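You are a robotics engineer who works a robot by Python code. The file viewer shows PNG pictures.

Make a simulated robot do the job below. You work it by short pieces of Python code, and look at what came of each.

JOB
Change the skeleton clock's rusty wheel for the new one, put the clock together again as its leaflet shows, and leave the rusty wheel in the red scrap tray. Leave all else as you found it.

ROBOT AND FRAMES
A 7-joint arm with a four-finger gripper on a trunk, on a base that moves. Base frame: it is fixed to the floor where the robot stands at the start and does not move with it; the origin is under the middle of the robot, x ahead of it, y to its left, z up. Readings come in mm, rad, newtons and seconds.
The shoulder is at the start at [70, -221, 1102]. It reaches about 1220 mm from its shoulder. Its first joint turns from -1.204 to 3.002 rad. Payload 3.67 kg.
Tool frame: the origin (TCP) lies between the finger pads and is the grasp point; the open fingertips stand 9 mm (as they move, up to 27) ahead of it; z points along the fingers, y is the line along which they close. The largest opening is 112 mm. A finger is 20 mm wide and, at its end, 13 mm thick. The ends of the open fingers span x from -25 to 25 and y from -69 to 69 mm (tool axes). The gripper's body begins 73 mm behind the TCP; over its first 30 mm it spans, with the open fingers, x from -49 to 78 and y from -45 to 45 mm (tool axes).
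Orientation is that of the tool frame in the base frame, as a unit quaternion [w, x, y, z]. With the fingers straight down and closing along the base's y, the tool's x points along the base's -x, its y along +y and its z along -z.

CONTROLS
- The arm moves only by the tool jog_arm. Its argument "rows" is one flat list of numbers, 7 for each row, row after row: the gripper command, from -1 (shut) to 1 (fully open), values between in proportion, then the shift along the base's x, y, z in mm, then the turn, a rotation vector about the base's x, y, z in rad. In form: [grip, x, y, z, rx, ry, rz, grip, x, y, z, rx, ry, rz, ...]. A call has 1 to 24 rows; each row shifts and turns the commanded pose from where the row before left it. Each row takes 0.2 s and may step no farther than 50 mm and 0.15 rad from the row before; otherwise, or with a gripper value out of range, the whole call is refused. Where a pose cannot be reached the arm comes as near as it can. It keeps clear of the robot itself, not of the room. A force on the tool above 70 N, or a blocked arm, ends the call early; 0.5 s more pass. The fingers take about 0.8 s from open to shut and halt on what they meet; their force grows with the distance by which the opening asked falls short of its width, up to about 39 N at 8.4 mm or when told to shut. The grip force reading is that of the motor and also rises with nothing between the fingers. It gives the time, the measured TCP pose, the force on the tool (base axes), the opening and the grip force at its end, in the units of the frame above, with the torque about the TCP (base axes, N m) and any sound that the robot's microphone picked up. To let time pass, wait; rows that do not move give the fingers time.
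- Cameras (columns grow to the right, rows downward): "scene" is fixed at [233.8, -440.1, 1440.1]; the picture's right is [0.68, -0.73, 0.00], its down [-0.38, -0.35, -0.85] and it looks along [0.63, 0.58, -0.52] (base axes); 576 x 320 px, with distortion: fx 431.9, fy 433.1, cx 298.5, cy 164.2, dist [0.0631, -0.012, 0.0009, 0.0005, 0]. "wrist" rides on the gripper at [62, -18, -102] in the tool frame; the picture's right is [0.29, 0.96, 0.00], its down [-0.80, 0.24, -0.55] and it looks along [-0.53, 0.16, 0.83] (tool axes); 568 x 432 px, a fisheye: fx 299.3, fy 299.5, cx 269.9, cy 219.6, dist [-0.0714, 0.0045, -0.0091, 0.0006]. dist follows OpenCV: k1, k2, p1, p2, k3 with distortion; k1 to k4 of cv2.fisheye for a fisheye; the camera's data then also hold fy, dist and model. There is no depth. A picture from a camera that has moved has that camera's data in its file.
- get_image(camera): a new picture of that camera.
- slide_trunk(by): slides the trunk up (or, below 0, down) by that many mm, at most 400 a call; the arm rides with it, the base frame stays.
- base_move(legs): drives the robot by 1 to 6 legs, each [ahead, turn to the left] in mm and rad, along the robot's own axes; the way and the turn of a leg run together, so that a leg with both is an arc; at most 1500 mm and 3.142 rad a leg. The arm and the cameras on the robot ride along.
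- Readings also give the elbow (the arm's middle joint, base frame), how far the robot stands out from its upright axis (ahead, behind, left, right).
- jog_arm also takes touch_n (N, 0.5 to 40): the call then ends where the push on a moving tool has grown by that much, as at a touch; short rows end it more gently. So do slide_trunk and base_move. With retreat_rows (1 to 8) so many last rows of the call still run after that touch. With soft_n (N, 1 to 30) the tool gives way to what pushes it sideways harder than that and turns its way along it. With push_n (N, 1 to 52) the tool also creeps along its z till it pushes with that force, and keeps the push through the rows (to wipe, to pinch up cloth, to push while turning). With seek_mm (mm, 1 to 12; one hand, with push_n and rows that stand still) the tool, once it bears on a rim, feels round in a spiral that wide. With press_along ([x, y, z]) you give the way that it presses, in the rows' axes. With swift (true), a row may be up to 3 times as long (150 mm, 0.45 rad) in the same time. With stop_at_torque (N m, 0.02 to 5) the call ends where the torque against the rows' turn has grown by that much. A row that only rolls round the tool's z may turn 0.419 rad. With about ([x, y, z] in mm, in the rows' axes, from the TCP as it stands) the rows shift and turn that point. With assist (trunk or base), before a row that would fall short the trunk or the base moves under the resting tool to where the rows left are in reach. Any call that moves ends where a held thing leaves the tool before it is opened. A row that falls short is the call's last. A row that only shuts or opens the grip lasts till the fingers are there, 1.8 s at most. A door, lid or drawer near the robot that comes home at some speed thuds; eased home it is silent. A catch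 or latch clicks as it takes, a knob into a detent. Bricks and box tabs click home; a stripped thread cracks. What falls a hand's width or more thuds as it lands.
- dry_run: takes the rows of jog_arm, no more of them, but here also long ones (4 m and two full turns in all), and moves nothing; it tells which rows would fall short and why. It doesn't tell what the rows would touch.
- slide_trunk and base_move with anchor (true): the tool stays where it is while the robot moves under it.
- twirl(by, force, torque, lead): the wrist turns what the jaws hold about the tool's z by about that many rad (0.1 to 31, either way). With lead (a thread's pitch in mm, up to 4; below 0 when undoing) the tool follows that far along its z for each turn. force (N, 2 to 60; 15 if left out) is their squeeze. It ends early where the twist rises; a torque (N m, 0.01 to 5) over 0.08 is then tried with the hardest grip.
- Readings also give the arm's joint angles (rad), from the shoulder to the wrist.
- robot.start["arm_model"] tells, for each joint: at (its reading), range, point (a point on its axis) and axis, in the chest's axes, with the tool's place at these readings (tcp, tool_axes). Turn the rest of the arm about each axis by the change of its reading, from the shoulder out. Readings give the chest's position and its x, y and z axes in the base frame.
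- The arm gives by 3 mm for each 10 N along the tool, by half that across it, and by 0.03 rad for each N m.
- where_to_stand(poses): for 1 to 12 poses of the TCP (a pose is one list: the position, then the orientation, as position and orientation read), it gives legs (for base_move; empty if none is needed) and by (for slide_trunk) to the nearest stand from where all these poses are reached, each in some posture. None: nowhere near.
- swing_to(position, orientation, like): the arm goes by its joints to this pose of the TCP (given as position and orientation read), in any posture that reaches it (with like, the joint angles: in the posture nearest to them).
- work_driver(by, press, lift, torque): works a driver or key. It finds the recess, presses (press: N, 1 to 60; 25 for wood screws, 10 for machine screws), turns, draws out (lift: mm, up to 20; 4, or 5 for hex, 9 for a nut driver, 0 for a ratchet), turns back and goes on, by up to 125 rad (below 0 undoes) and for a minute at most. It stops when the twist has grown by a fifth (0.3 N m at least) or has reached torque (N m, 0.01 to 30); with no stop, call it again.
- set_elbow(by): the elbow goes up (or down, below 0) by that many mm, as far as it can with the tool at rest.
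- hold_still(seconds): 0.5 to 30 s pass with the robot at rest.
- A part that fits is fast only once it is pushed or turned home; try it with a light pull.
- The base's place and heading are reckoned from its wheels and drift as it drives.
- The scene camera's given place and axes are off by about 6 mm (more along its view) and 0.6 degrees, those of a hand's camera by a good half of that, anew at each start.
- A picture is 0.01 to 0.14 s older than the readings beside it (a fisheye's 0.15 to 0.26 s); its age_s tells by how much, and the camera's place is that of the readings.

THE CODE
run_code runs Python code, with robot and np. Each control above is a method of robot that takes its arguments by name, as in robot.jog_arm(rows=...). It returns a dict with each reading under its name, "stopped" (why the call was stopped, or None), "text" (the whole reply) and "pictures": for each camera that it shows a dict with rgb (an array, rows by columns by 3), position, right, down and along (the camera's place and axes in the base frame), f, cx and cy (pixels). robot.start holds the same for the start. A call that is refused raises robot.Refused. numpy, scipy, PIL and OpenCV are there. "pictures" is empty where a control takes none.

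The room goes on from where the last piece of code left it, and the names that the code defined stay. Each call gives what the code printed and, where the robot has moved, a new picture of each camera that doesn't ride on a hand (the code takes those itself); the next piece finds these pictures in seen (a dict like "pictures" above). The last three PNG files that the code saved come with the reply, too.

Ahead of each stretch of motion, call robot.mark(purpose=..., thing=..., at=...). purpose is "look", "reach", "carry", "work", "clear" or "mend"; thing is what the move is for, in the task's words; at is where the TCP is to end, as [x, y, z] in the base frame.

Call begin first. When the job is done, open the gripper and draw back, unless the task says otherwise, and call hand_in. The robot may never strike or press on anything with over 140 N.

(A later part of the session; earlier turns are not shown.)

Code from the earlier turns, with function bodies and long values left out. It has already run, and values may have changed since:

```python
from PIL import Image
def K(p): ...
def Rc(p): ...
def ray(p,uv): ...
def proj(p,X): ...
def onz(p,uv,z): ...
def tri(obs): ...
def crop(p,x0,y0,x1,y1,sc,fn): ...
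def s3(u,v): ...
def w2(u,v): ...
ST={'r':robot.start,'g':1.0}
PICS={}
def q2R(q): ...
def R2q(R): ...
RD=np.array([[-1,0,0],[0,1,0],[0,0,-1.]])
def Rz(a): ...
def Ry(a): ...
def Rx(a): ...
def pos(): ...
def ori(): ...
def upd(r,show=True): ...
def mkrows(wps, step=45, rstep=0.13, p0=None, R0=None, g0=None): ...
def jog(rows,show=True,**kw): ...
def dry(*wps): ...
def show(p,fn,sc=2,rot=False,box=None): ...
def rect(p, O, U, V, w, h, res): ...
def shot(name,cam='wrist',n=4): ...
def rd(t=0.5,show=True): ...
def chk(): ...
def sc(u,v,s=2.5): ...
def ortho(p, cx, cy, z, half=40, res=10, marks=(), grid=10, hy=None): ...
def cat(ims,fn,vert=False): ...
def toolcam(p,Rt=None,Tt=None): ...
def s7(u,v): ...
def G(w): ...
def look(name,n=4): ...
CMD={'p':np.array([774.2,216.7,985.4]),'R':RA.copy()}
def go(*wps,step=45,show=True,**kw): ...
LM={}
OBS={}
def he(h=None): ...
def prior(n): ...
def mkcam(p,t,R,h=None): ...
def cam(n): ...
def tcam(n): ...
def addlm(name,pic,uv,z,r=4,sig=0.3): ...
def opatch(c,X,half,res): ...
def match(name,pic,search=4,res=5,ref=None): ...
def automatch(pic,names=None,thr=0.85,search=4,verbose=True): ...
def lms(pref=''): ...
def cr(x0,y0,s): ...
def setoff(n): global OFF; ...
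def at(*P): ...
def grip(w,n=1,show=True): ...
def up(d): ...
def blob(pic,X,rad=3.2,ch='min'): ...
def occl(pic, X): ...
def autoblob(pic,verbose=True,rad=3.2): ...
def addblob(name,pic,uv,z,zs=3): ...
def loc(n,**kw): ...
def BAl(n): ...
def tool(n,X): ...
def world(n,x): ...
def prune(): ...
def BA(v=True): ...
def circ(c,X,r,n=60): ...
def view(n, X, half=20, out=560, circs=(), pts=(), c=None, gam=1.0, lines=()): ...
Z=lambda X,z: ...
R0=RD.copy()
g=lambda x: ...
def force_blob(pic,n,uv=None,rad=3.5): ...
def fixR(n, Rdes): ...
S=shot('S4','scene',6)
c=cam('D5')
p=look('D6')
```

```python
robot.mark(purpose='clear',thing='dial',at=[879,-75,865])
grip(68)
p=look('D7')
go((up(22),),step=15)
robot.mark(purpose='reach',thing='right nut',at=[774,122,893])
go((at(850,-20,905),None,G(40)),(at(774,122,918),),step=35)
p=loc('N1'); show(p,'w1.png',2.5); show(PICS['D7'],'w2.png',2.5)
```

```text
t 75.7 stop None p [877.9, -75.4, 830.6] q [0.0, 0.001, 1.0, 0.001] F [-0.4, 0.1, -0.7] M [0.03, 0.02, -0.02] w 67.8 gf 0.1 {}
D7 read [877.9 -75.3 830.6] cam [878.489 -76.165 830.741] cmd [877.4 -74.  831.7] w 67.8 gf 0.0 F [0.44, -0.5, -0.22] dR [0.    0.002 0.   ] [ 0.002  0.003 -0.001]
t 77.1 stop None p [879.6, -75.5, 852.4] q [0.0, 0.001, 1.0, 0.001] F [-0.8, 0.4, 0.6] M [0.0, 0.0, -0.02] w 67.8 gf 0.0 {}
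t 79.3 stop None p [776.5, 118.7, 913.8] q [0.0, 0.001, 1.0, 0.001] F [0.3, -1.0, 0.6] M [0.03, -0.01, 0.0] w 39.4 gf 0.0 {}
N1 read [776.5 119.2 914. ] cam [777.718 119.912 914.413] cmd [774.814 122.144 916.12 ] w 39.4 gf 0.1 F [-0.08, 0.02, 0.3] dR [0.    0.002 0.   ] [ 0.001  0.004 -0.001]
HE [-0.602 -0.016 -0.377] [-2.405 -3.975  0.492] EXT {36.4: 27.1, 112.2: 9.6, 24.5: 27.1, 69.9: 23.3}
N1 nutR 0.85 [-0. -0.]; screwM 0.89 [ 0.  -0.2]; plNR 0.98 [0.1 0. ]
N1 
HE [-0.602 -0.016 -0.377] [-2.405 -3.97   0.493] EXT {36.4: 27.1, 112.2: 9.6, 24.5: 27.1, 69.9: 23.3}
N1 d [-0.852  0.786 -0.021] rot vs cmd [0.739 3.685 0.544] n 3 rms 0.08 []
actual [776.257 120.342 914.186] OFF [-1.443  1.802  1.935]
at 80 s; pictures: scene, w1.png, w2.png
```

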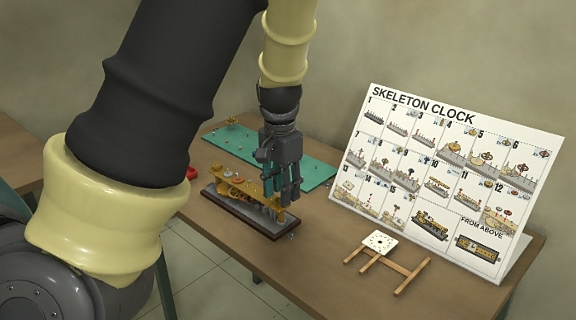

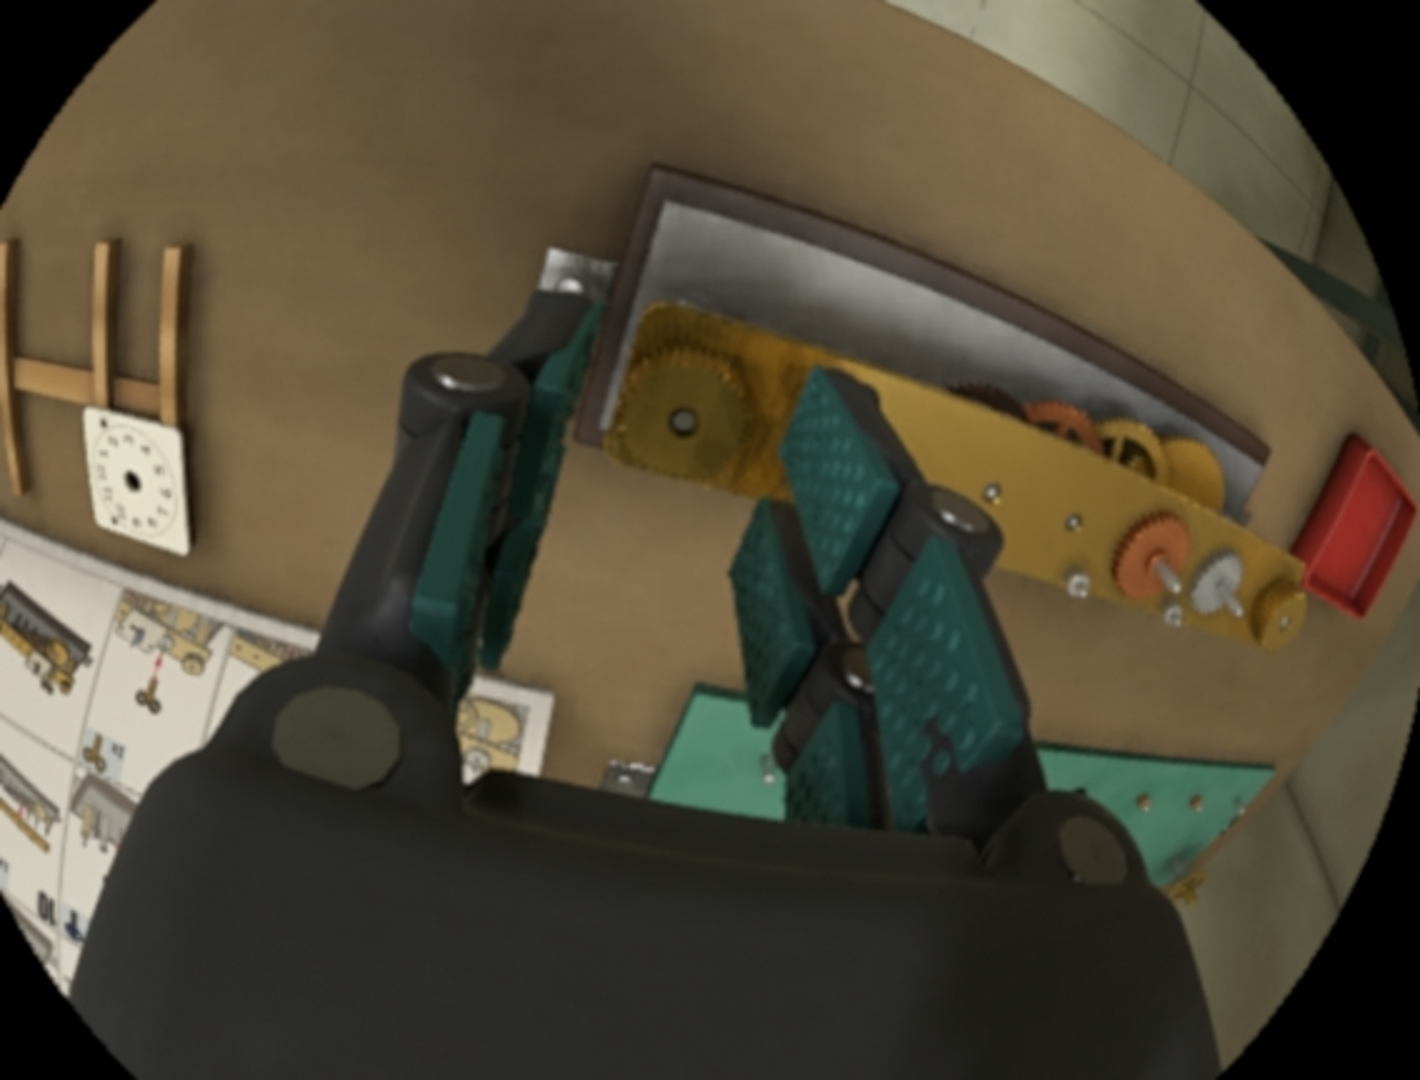

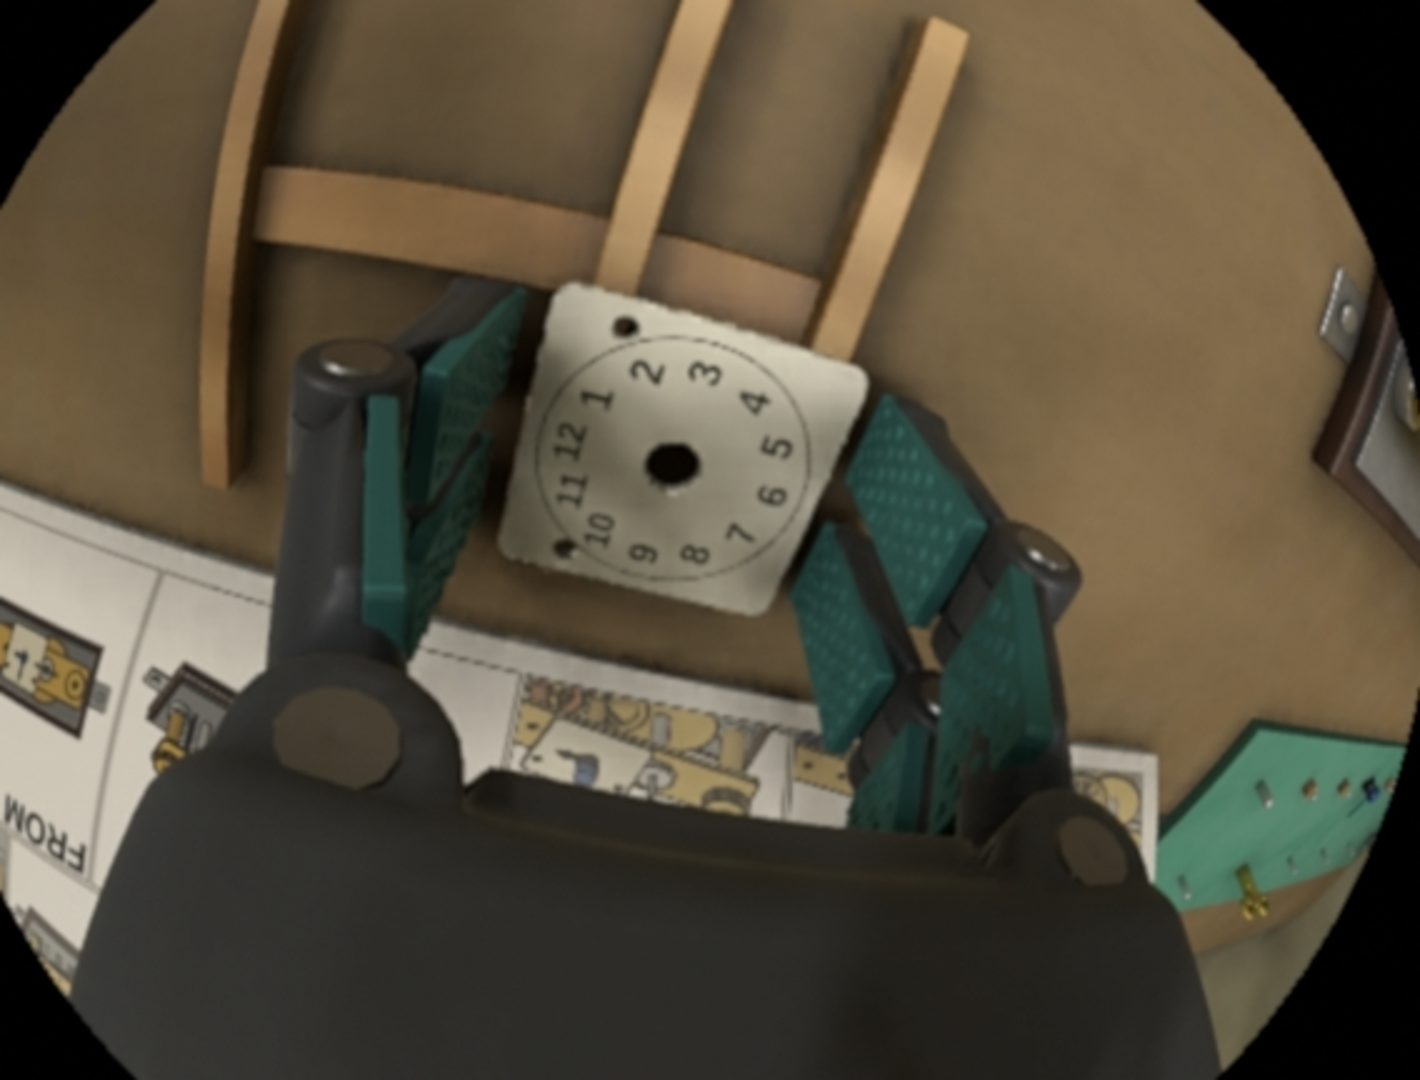

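```python
cat([ortho(cam('N1'),774,122,876.2,20,14),ortho(cam('N1'),735,105,813,20,14),ortho(cam('M1'),735,362,813,20,14)],'w1.png')
cat([ortho(cam('D1'),810,362,813,20,14),ortho(cam('D5'),810,105,813,20,14),ortho(cam('N1'),810,105,813,20,14)],'w2.png')
print(LM['plNR']['X'],LM['nutR']['X'],LM['nutL']['X'],[LM[n]['X'] for n in('pin6','pin8')])
NR=LM['nutR']['X'];NL=LM['nutL']['X']
cat([view(n,Z(X,868),25,560,[(Z(X,876.2),12.5),(Z(X,868.2),12.5),(Z(X,862.2),12.5)],gam=0.7) for n,X in [('M1',NR),('D7',NR),('K4',NL)]],'w3.png')
```

```text
[738.007 108.078 813.432] [774.219 122.19  876.431] [773.174 348.32  876.165] [array([773.696, 233.193, 863.759]), array([773.786, 203.607, 863.12 ])]
at 80 s; pictures: w1.png, w2.png, w3.png
```

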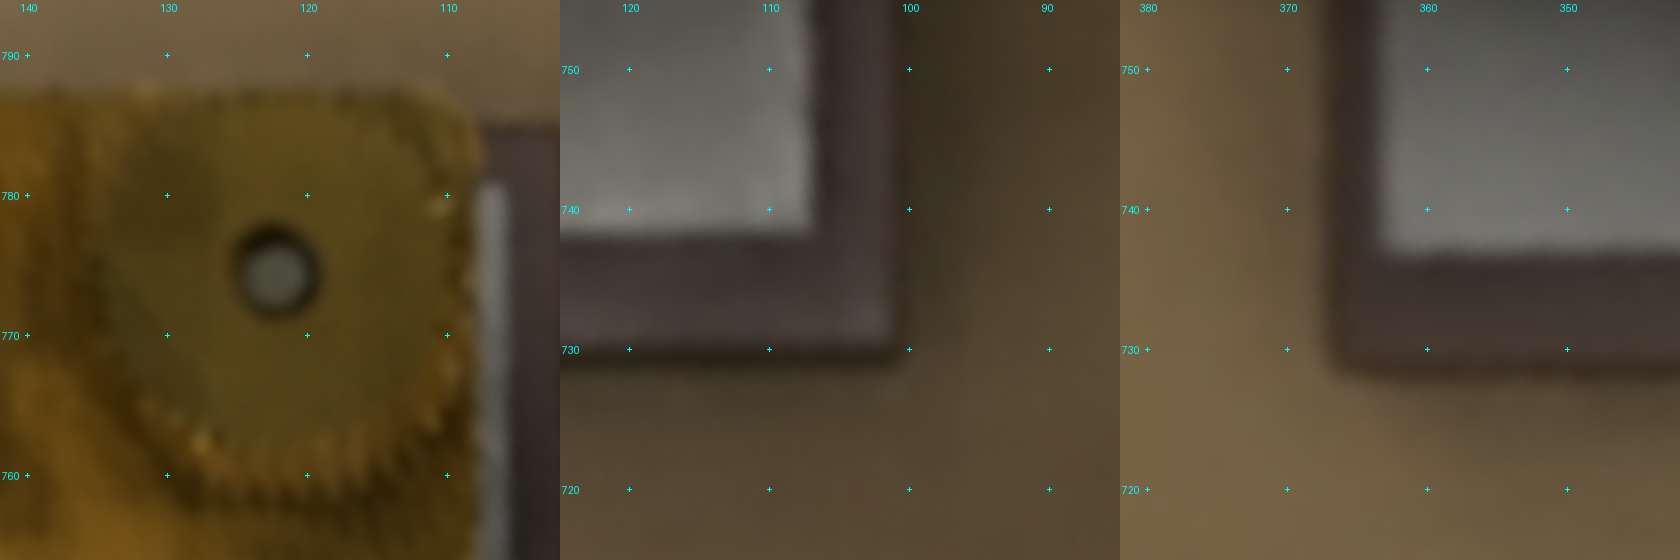

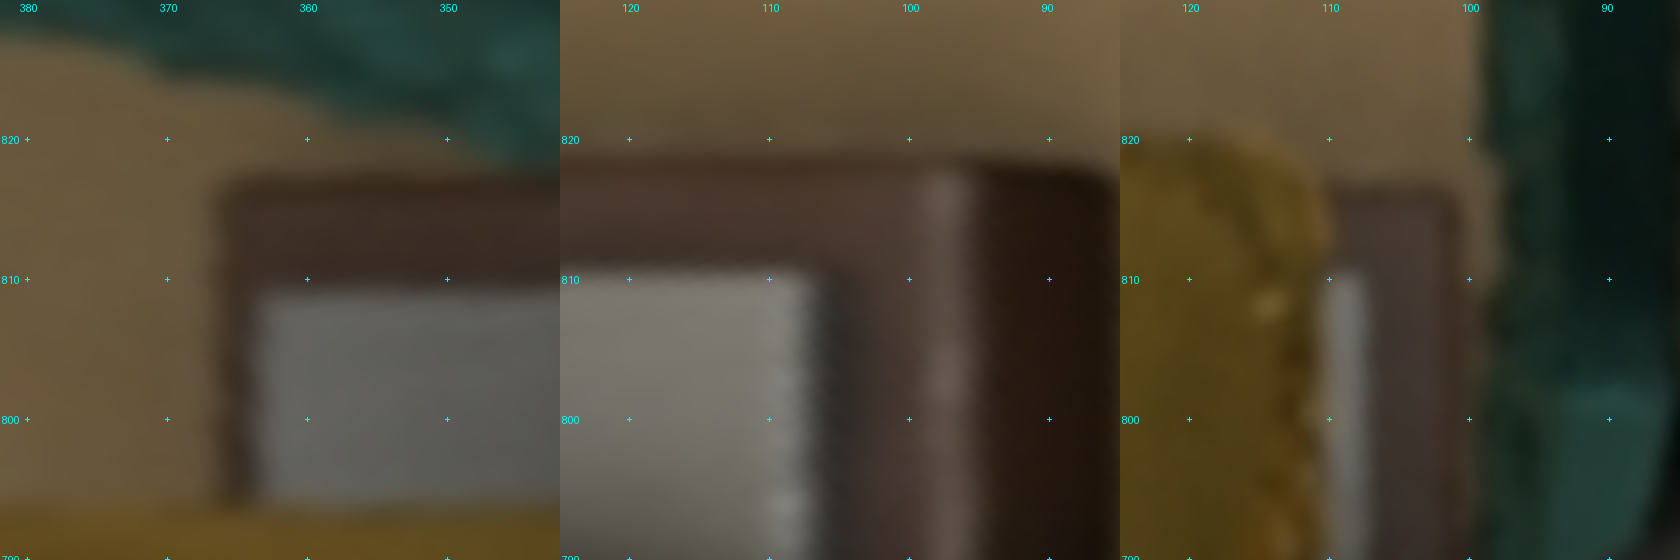

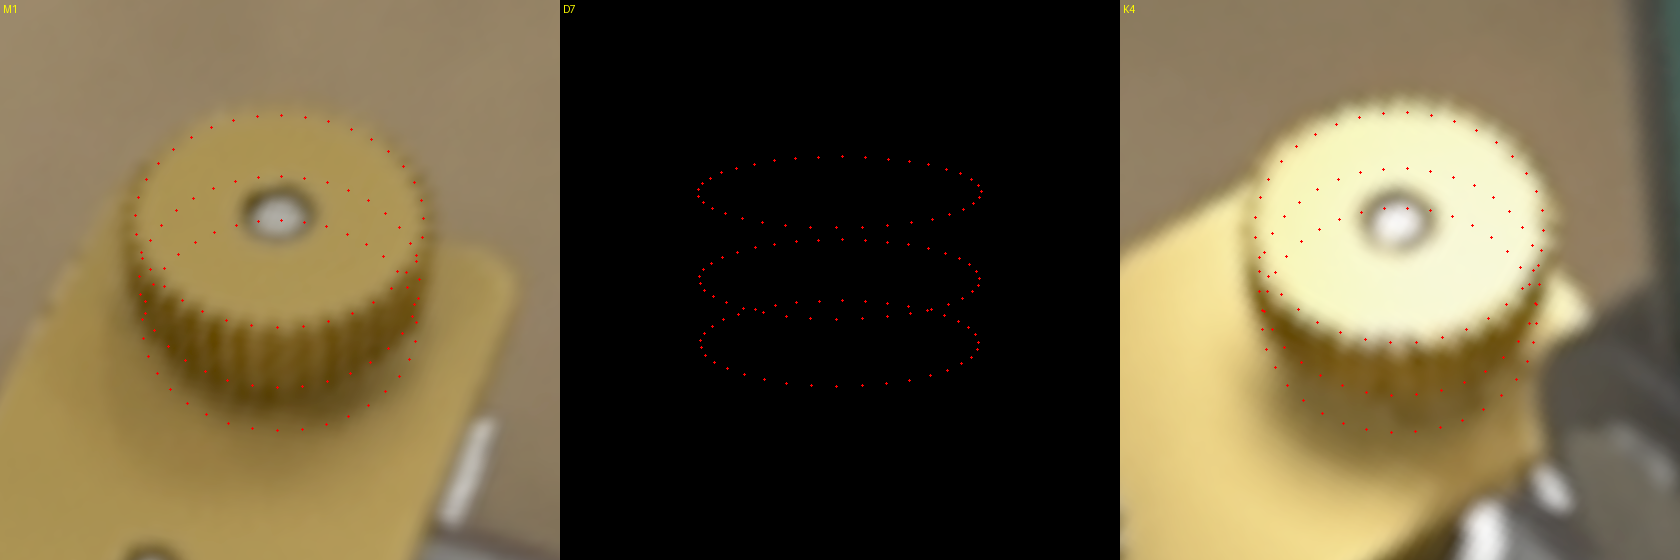

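```python
def addlmX(name,pic,X,r=4,z=None):
    addlm(name,pic,proj(cam(pic),X),z or X[2],r)
addlmX('plNL','M1',[736.7,363.3,813],3.5,813.4); addlmX('plFL','D1',[808.9,363.6,813],3,813.4)
del OBS[('A1','plFR')]; addlmX('plFR','A1',[810.5,107.2,813.4],3.5); LM['plFR']['X']=np.array([810.5,107.2,813.4])
for pn in ['A1','A2','K1','K2','K4','M1','M2','M3','D1','D2','D3','D4','D5','N1']: automatch(pn,['plNL','plFL','plFR','plNR','screwC'],thr=0.9,search=3)
BA(False); lms('pl'); setoff('N1')
NR=LM['nutR']['X']; print(NR)
go((at(NR[0],NR[1],894.7),None,G(36)),step=10)
p=loc('N2'); print(tool('N2',LM['nutR']['X']),onz(cam('N2'),proj(cam('N2'),LM['nutR']['X']),876.3))
show(p,'w1.png',5,box=(170,60,370,260))
```

```text
A1 
A2 plNL 0.95 [ 0.2 -0.5]; plFL 0.99 [-0.   0.2]; plNR 0.98 [-0.1 -0.1]
K1 plNL 0.99 [0.1 0.1]
K2 
K4 
M1 plNR 0.97 [0.  0.1]
M2 plNL 1.00 [ 0.1 -0. ]; plNR 0.97 [-0.1  0. ]
M3 plNL 1.00 [-0. -0.]; plNR 0.98 [ 0. -0.]
D1 plNL 0.96 [ 0.3 -0.5]
D2 plFL 0.98 [-0.1 -0.3]
D3 plFL 0.98 [-0.4 -0.1]
D4 plNL 0.94 [-0.8  0.7]; plFL 0.99 [-0.5  1.4]
D5 plFR 0.97 [ 0.5 -1.1]; plNR 0.97 [-0.1 -0.8]
N1 plFR 0.97 [ 0.  -0.7]; plNR 0.98 [0.1 0. ]
HE [-0.628 -0.014 -0.421] [-2.308 -3.681  0.375] EXT {36.4: 27.1, 112.2: 9.6, 24.5: 27.1, 69.9: 23.3}
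plFR [810.54 106.76 813.31] 3 | plNR [737.98 108.06 813.51] 6 | plNL [736.61 363.44 812.63] 7 | plFL [808.93 365.18 811.17] 5 | 
actual [776.298 120.384 914.111] OFF [-1.484  1.76   2.01 ]
[774.204 122.187 876.494]
t 81.2 stop None p [774.1, 122.2, 894.7] q [0.0, 0.001, 1.0, 0.002] F [0.2, 0.2, -0.6] M [0.03, 0.01, -0.02] w 35.4 gf 0.0 {}
N2 read [774.5 121.9 894.3] cam [776.434 121.11  895.219] cmd [772.721 123.947 896.71 ] w 35.4 gf 0.1 F [0.21, -0.05, -0.38] dR [0.002 0.002 0.   ] [ 0.002  0.006 -0.001]
HE [-0.622 -0.014 -0.423] [-2.323 -3.725  0.398] EXT {36.4: 27.1, 112.2: 9.6, 24.5: 27.1, 69.9: 23.3}
N2 nutR 0.94 [-0. -0.]; plNR 0.97 [-0.  0.]
N2 
HE [-0.623 -0.014 -0.424] [-2.323 -3.722  0.399] EXT {36.4: 27.1, 112.2: 9.6, 24.5: 27.1, 69.9: 23.3}
N2 d [0.191 0.124 0.061] rot vs cmd [ 1.803  3.916 -0.301] n 2 rms 0.03 []
actual [775.658 121.629 894.821] OFF [-2.938  2.318  1.889]
[ 1.44   0.456 18.369] [774.262 122.183 876.3  ]
at 82 s; pictures: scene, w1.png
```

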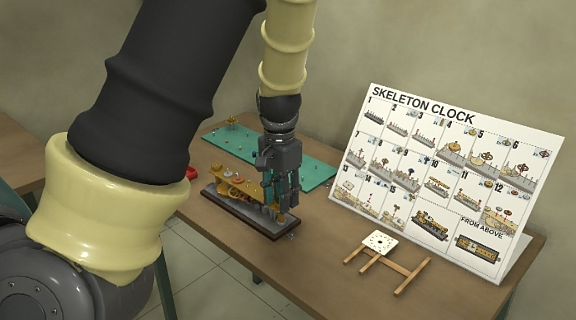

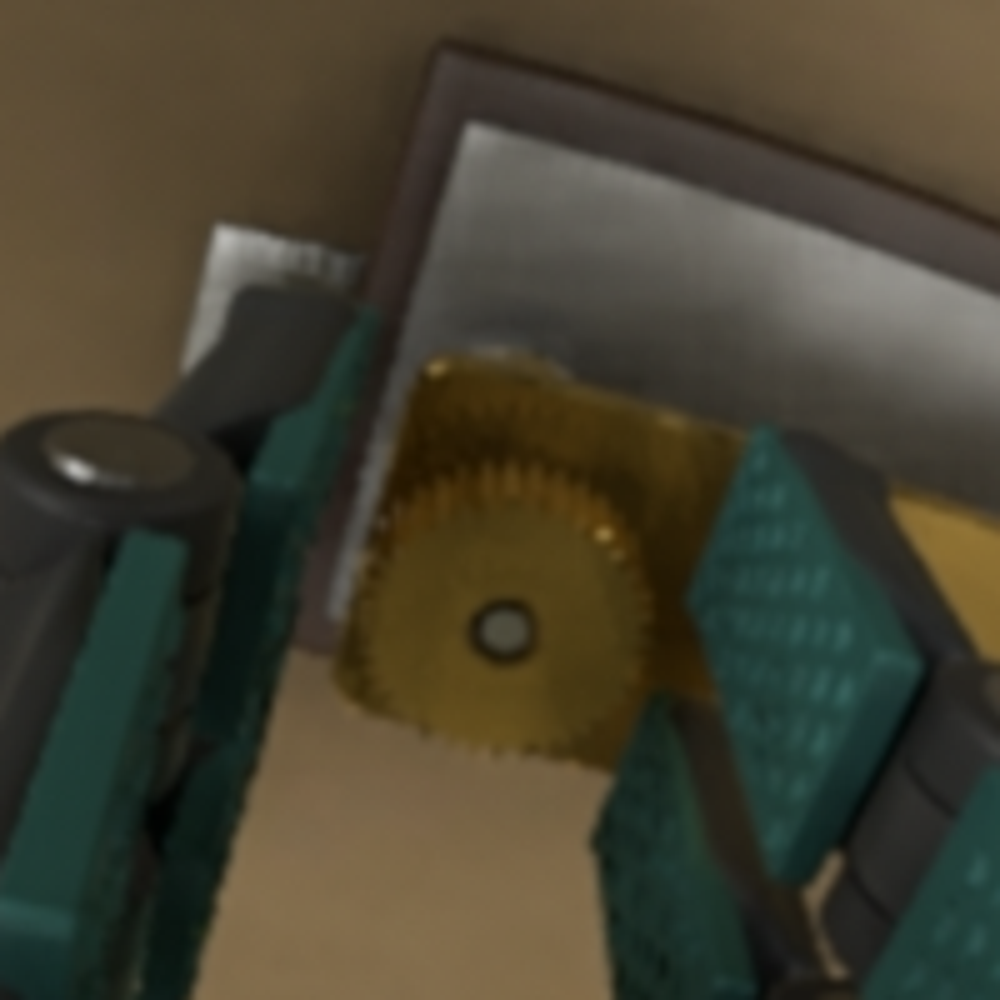

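```python
go((CMD['p']+[-1.4,0.45,0],None,G(30)))
grip(20)
p=loc('N3'); print(tool('N3',LM['nutR']['X']))
robot.mark(purpose='carry',thing='right nut',at=[943,213,835])
r=go((up(6),None,None,2),(up(22),None,None,4),touch_n=14)
p=look('N4'); show(p,'w1.png',5,box=(170,60,370,260))
```

```text
t 82.3 stop None p [773.2, 122.2, 894.6] q [0.0, 0.001, 1.0, 0.002] F [0.0, 0.1, 0.5] M [0.0, 0.01, 0.01] w 29.8 gf 0.0 {}
t 82.9 stop None p [774.3, 122.0, 894.3] q [-0.002, 0.0, 1.0, 0.001] F [-0.7, 1.3, 0.3] M [-0.01, 0.04, 0.0] w 23.8 gf 11.5 {}
N3 read [774.3 122.  894.3] cam [773.243 120.975 895.877] cmd [771.321 124.397 896.71 ] w 23.8 gf 12.5 F [-0.83, 0.83, 0.87] dR [0.002 0.006 0.002] [ 0.002  0.005 -0.001]
HE [-0.623 -0.019 -0.439] [-2.317 -3.679  0.316] EXT {36.4: 27.1, 112.2: 9.6, 24.5: 27.1, 69.9: 23.3}
N3 nutR 0.90 [-0. -0.]; plNR 0.98 [0. 0.]
N3 
HE [-0.623 -0.019 -0.439] [-2.318 -3.681  0.315] EXT {36.4: 27.1, 112.2: 9.6, 24.5: 27.1, 69.9: 23.3}
N3 d [-0.074  0.627  0.099] rot vs cmd [1.981 5.599 0.368] n 2 rms 0.03 []
actual [773.698 122.114 895.188] OFF [-2.377  2.283  1.522]
[-0.564 -0.115 18.775]
t 84.7 stop stopped in row 4: the force on the tool changed by as much as was asked; the commanded pose now lies on the row's line, as far along as the tool got p [774.2, 121.7, 897.2] q [-0.001, 0.001, 1.0, 0.001] F [3.0, -1.5, 2.8] M [-0.04, -0.02, -0.02] w 23.2 gf 12.3 {}
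time_s: 84.7
position: [774.2, 121.7, 897.2]
orientation: [-0.001, 0.001, 1.0, 0.001]
wrist_force: [3.0, -1.5, 2.8]
moment: [-0.04, -0.02, -0.02]
grip_width: 23.2
grip_force: 12.3
joint angles: [2.721, 0.401, -0.08, 2.262, -0.716, -0.511, 1.019]
elbow: [619.7, -85.2, 1520.8]
joints allow a turn about the tool's z of: [3.316, -4.538]
trunk travel left (down, up): [-550.0, 290.0]
robot x, y, heading: [125.9, 89.5, 0.616]
stands out: [614.0, 280.0, 300.0, 510.0]
chest position: [128.0, 88.9, 1101.8]
chest axes: [[0.8158, 0.5783, 0.0], [-0.5783, 0.8158, 0.0007], [0.0005, -0.0006, 1.0]]
stopped in row 4: the force on the tool changed by as much as was asked; the commanded pose now lies on the row's line, as far along as the tool got
N4 read [774.2 121.7 897.1] cam [774.517 120.712 897.661] cmd [774.2 121.7 897.2] w 23.2 gf 12.1 F [2.6, -1.99, 2.67] dR [0. 0. 0.] [-0.001 -0.001 -0.   ]
at 85 s; pictures: scene, w1.png
```

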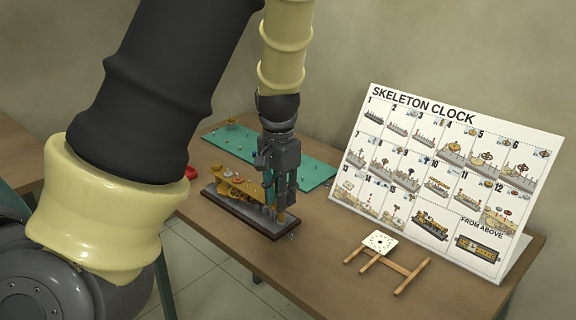

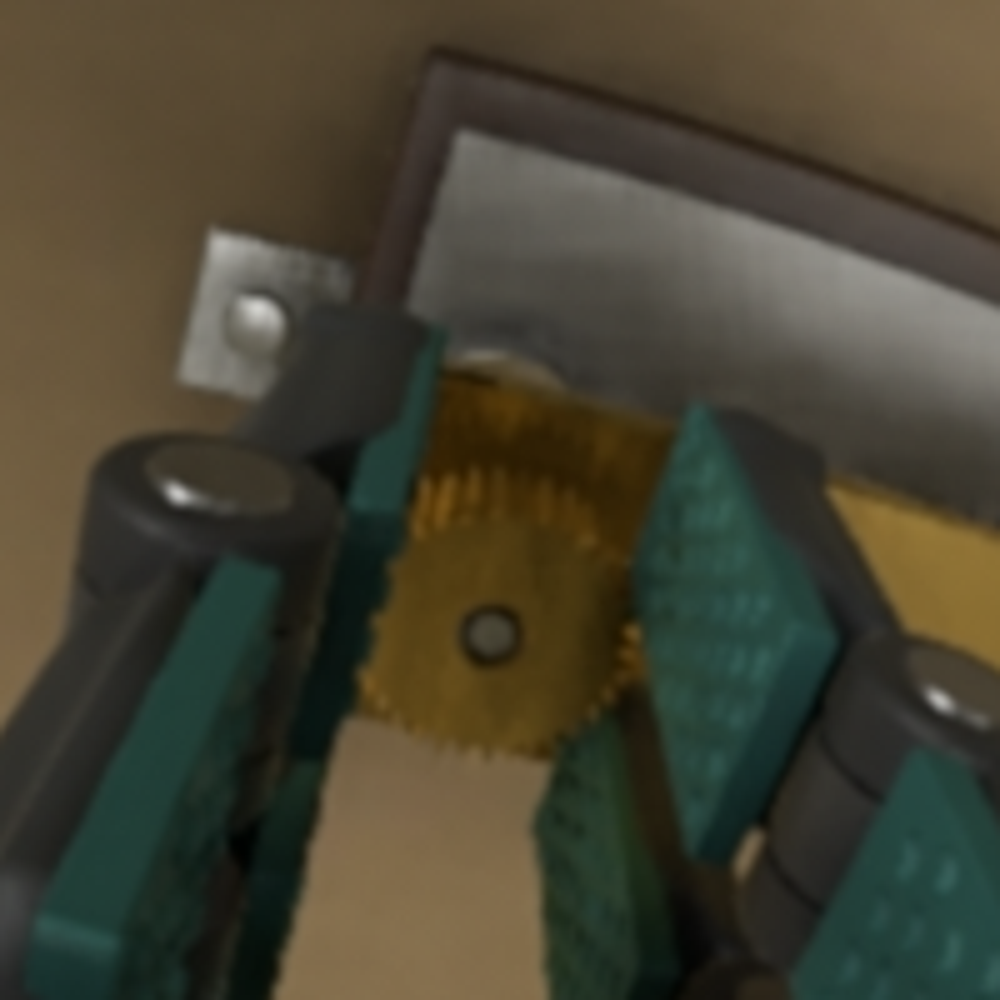

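```python
O=np.array([1080,110,1066.]);V=np.array([936-1080,0,800-1066.]);V/=np.linalg.norm(V);U=np.array([0,-1,0.])
a=Image.fromarray(rect(PICS['L1'],O+268*U+115*V,U,V,72,90,11))
b=Image.fromarray(rect(PICS['L1'],O+335*U+115*V,U,V,72,90,11))
cat([a,b],'w1.png')
cat([view(n,Z(X,866),25,560,gam=0.7) for n,X in [('K5',NL),('K6',NL),('M2',NR)]],'w3.png')
```

```text
at 85 s; pictures: w1.png, w3.png
```

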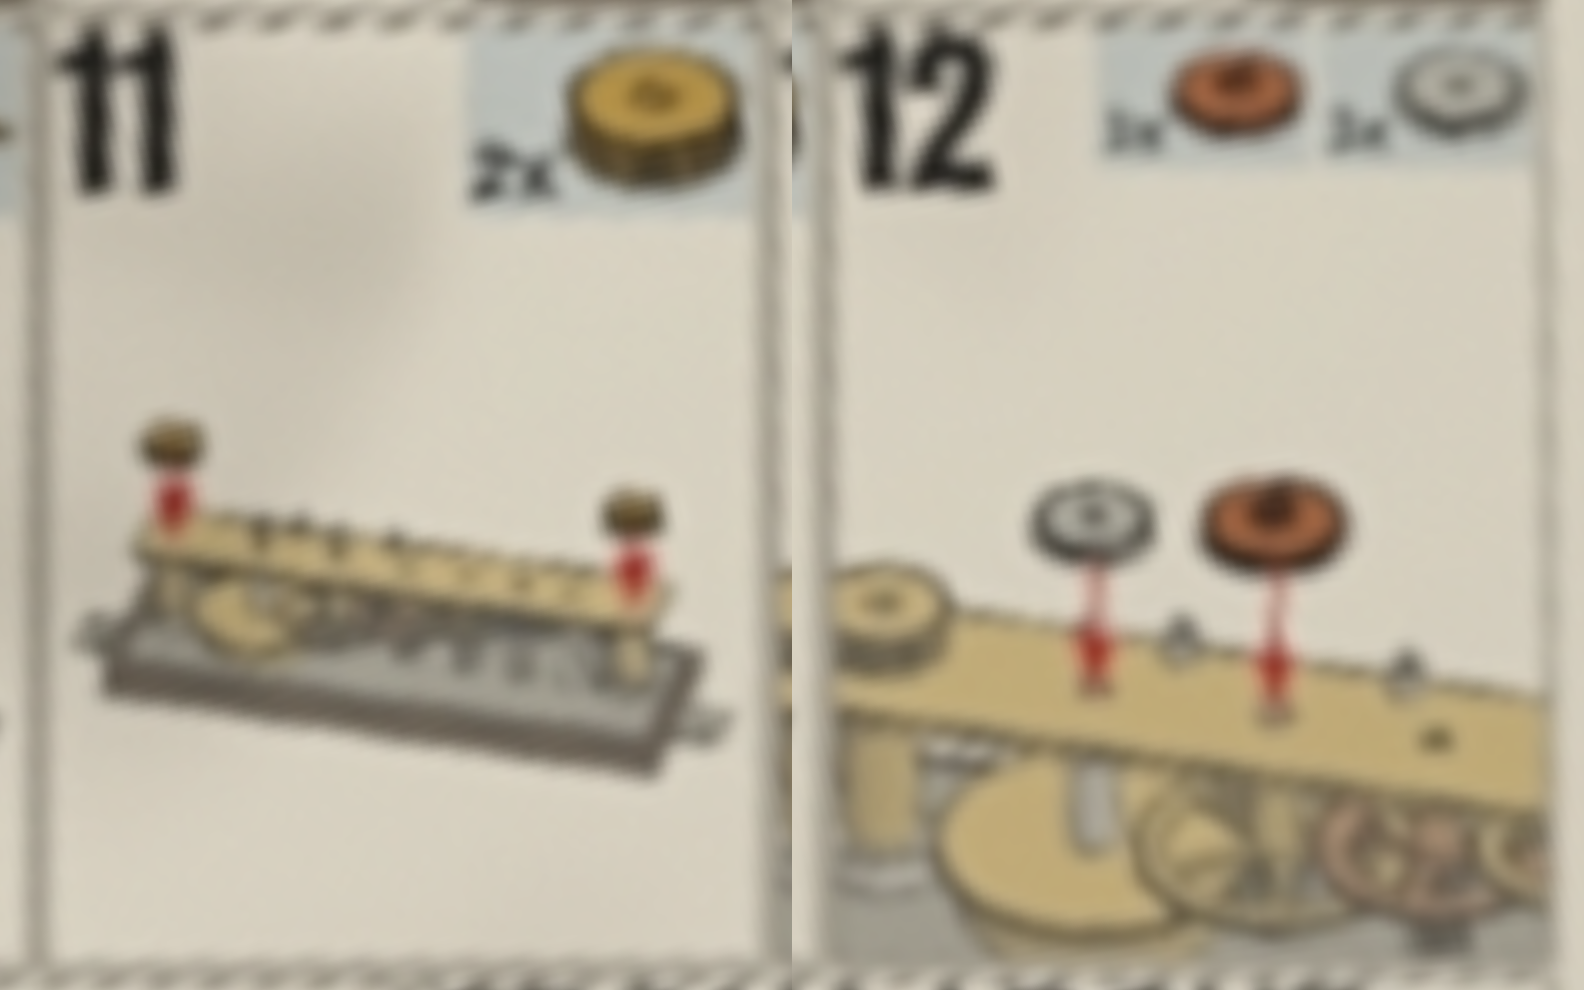

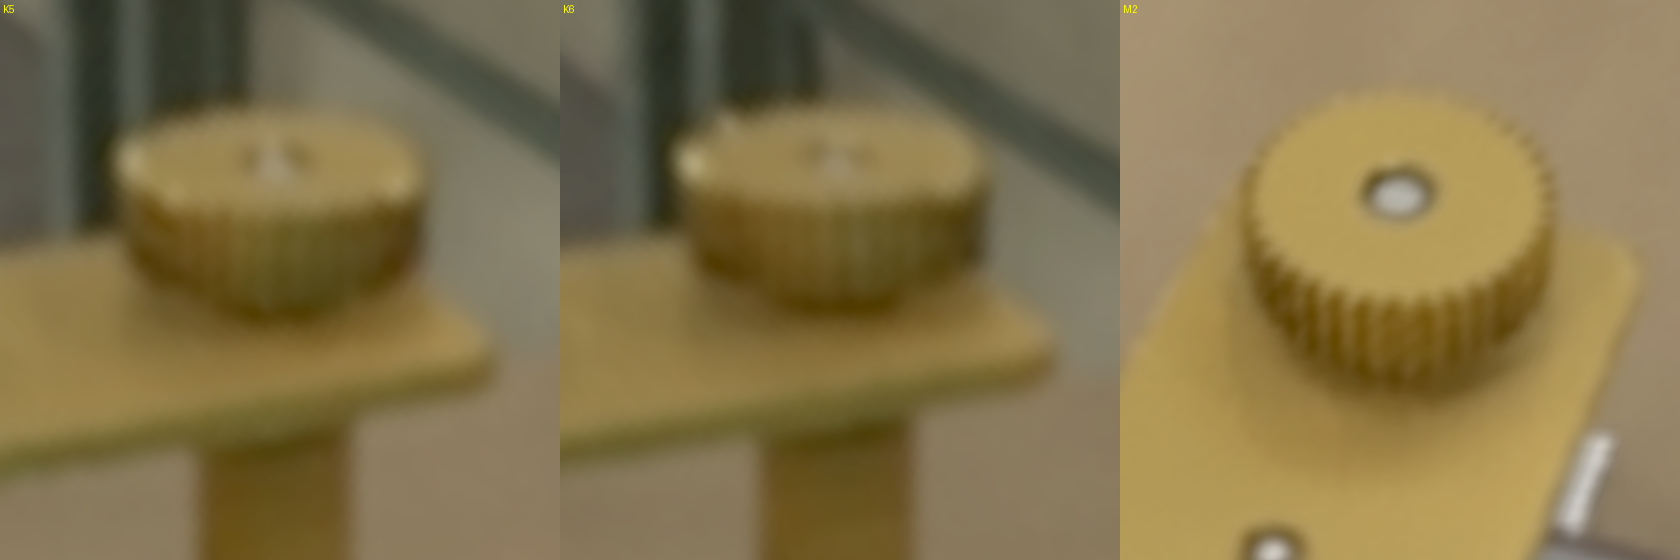

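```python
robot.mark(purpose='work',thing='right nut',at=[774,122,897])
go((CMD['p']+[0.4,-0.3,-0.3],None,G(17)))
rd(0.5); print(ST['r']['mean force'])
def roll(a,dz=0,step=0.3,**kw):
    n=int(np.ceil(abs(a)/step)); r=jog([[ST['g'],0,0,dz/n,0,0,a/n]]*n,**kw)
    if r['stopped']: print(r['text']); CMD['p']=pos(); CMD['R']=ori()
    else: CMD['p']=CMD['p']+[0,0,dz]; CMD['R']=Rz(a)@CMD['R']
    return r
r=roll(0.6,step=0.15,stop_at_torque=0.6)
p=look('N5'); print(ST['r']['moment']); show(p,'w1.png',5,box=(170,60,370,260))
```

```text
t 85.8 stop None p [774.2, 121.7, 897.1] q [-0.001, 0.001, 1.0, 0.001] F [1.0, -2.5, 2.6] M [-0.02, 0.0, 0.03] w 23.2 gf 22.3 {}
t 86.3 stop None p [774.2, 121.7, 897.1] q [-0.001, 0.001, 1.0, 0.001] F [0.7, -3.2, 2.5] M [-0.02, -0.05, 0.05] w 23.2 gf 22.0 {}
[0.29, -3.02, 2.51]
t 87.5 stop None p [774.2, 121.7, 897.2] q [0.0, -0.293, 0.956, 0.0] F [0.8, -3.7, 1.7] M [-0.02, -0.02, -0.05] w 23.2 gf 22.2 {}
N5 read [774.2 121.7 897.2] cam [774.258 121.796 897.251] cmd [774.6 121.4 896.9] w 23.2 gf 22.5 F [1.05, -2.93, 0.25] dR [-0.001 -0.003 -0.003] [-0.002 -0.003 -0.006]
[-0.07, -0.01, 0.01]
at 88 s; pictures: scene, w1.png
```

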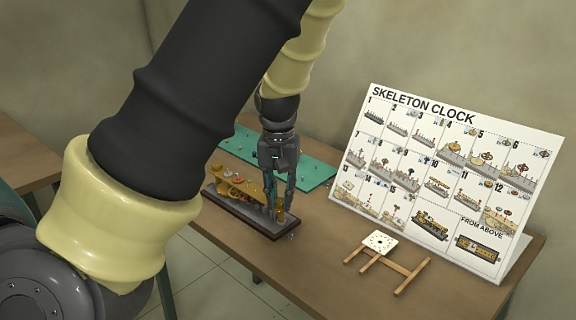

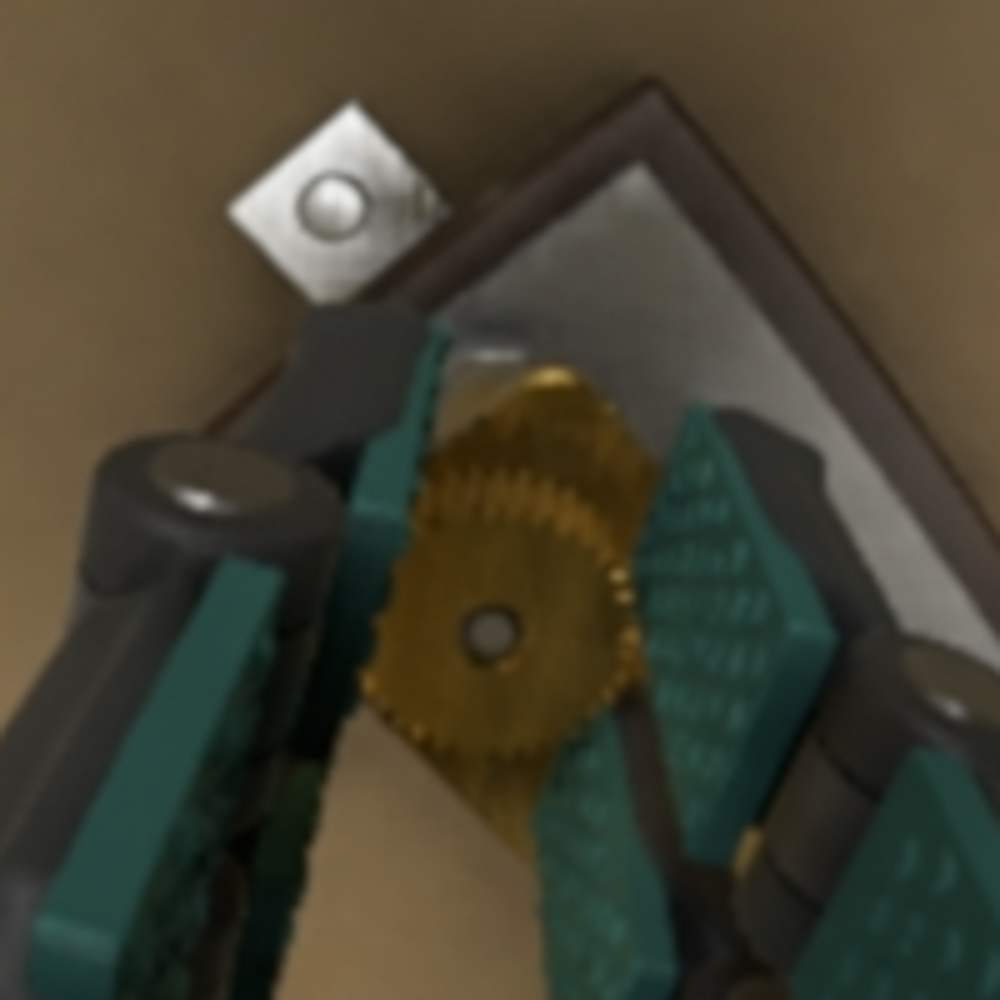

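```python
n=10
rows=[[ST['g'],0.015,-0.04,0.05,0,0,0.32]]*n
r=jog(rows,stop_at_torque=0.5); CMD['p']=CMD['p']+[0.15,-0.4,0.5]; CMD['R']=Rz(3.2)@CMD['R']
p=look('N6'); print(ST['r']['text']); show(p,'w1.png',5,box=(170,60,370,260))
```

```text
t 90.4 stop None p [773.1, 121.5, 898.2] q [0.001, 0.947, 0.322, 0.004] F [3.4, 0.4, 1.3] M [0.01, 0.0, -0.05] w 23.2 gf 21.9 {}
N6 read [773.1 121.5 898.2] cam [773.423 121.15  898.197] cmd [774.75 121.   897.4 ] w 23.2 gf 22.6 F [3.28, 1.0, 1.32] dR [ 0.001 -0.005 -0.001] [ 0.002 -0.006 -0.002]
time_s: 90.9
position: [773.1, 121.5, 898.2]
orientation: [0.001, 0.947, 0.322, 0.004]
wrist_force: [3.0, 0.9, 0.9]
mean force: [3.28, 1.0, 1.32]
moment: [-0.06, -0.07, 0.02]
grip_width: 23.2
grip_force: 22.6
joint angles: [2.627, 0.997, 0.337, 2.267, -1.33, -1.075, -2.299]
elbow: [701.9, -300.2, 1341.7]
trunk travel left (down, up): [-550.0, 290.0]
robot x, y, heading: [125.9, 89.5, 0.616]
stands out: [632.0, 280.0, 300.0, 751.0]
chest position: [127.3, 89.1, 1102.0]
chest axes: [[0.8157, 0.5784, -0.0003], [-0.5784, 0.8157, 0.0006], [0.0006, -0.0003, 1.0]]
at 91 s; pictures: scene, w1.png
```

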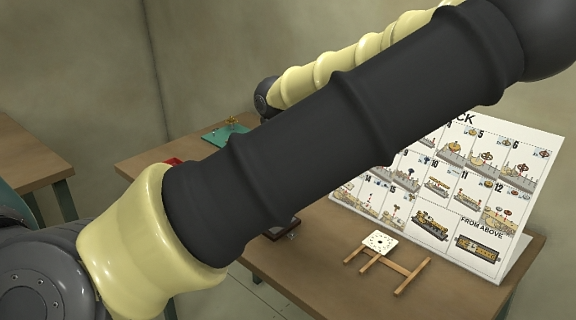

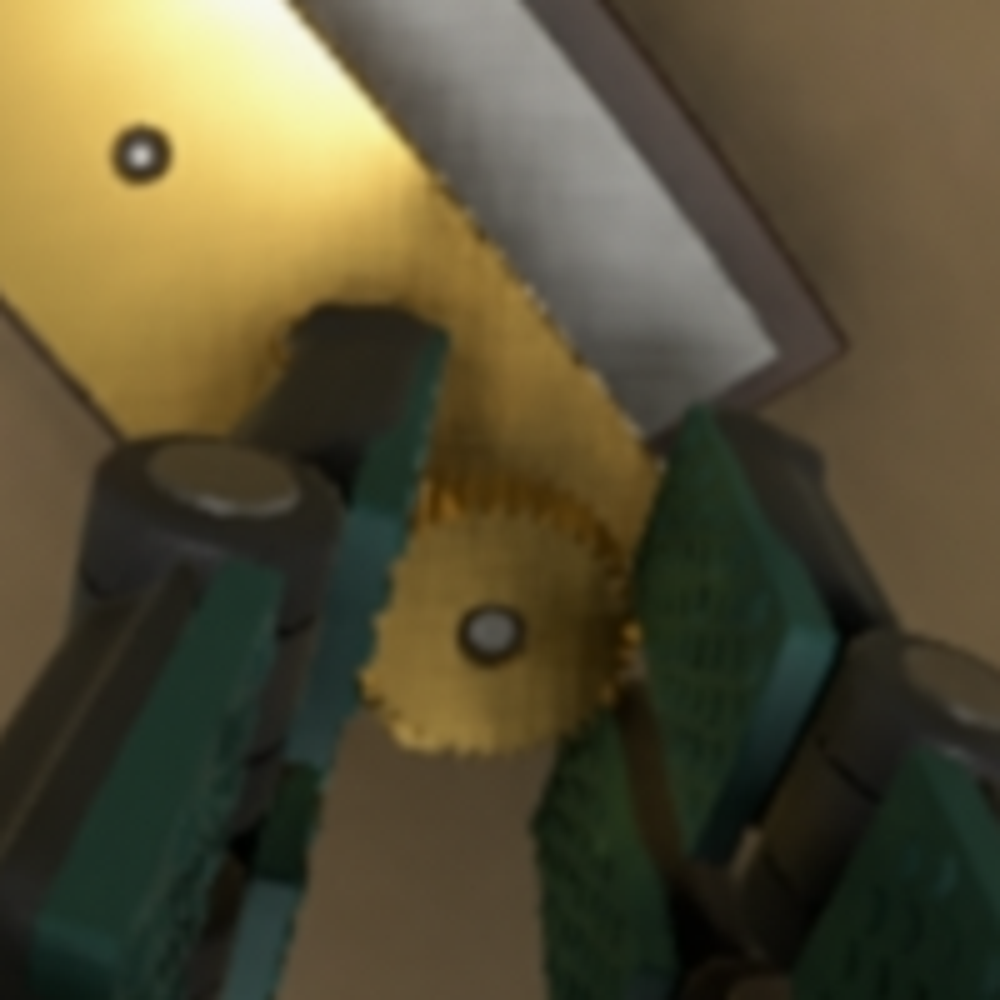

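```python
def studoff(n):
    t=tcam(n); im=rect(t,[6,-6,20.5],[0,1,0],[-1,0,0],12,12,30).astype(float)
    return Image.fromarray(np.clip(255*(im/np.percentile(im,99))**0.8,0,255).astype(np.uint8))
cat([studoff(n) for n in ['N3','N4','N5','N6']],'w1.png')
for n in ['N4','N5','N6']: automatch(n,['plNR','plFR','pin7','screwC','pin9','pin8'],thr=0.85)
```

```text
N4 plNR 0.97 [ 0.4 -1.2]
N5 plNR 0.98 [ 0.3 -0.7]
N6 plFR 0.97 [-1.  -0.9]
at 91 s; pictures: w1.png
```

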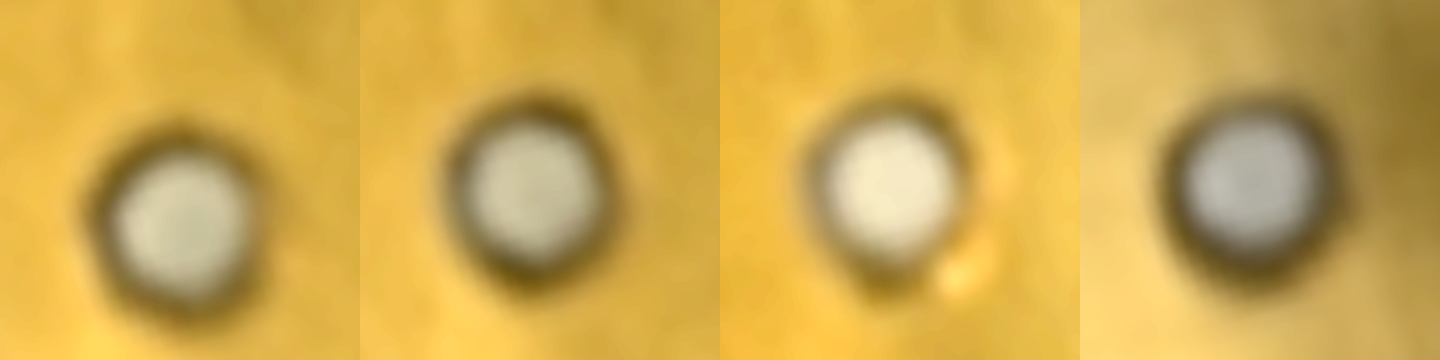

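```python
r=upd(robot.twirl(by=-25,force=15,lead=-1.0)); print(r['text'])
CMD['p']=pos();CMD['R']=ori()
p=look('N7'); show(p,'w1.png',5,box=(170,60,370,260))
```

```text
t 156.2 stop None p [772.4, 121.3, 901.2] q [-0.002, 0.875, 0.484, 0.004] F [0.5, -1.0, -0.1] M [0.0, -0.02, 0.0] w 35.2 gf 0.1 {}
time_s: 156.2
position: [772.4, 121.3, 901.2]
orientation: [-0.002, 0.875, 0.484, 0.004]
wrist_force: [0.5, -1.0, -0.1]
mean force: [-0.28, 0.13, 0.11]
moment: [0.0, -0.02, 0.0]
grip_width: 35.2
grip_force: 0.1
joint angles: [2.721, 0.782, 0.141, 2.265, -1.173, -0.846, -2.756]
elbow: [671.4, -240.7, 1427.5]
trunk travel left (down, up): [-550.0, 290.0]
robot x, y, heading: [125.9, 89.5, 0.616]
stands out: [619.0, 280.0, 300.0, 682.0]
chest position: [127.1, 89.1, 1102.0]
chest axes: [[0.8157, 0.5784, -0.0001], [-0.5784, 0.8157, 0.0005], [0.0004, -0.0003, 1.0]]
fingers rolled: -16.057
strokes: 6
N7 read [772.3 121.3 901.2] cam [773.201 121.201 901.09 ] cmd [772.4 121.3 901.2] w 35.2 gf 0.0 F [0.1, -0.11, -0.17] dR [0. 0. 0.] [ 0.001  0.    -0.001]
at 157 s; pictures: scene, w1.png
```

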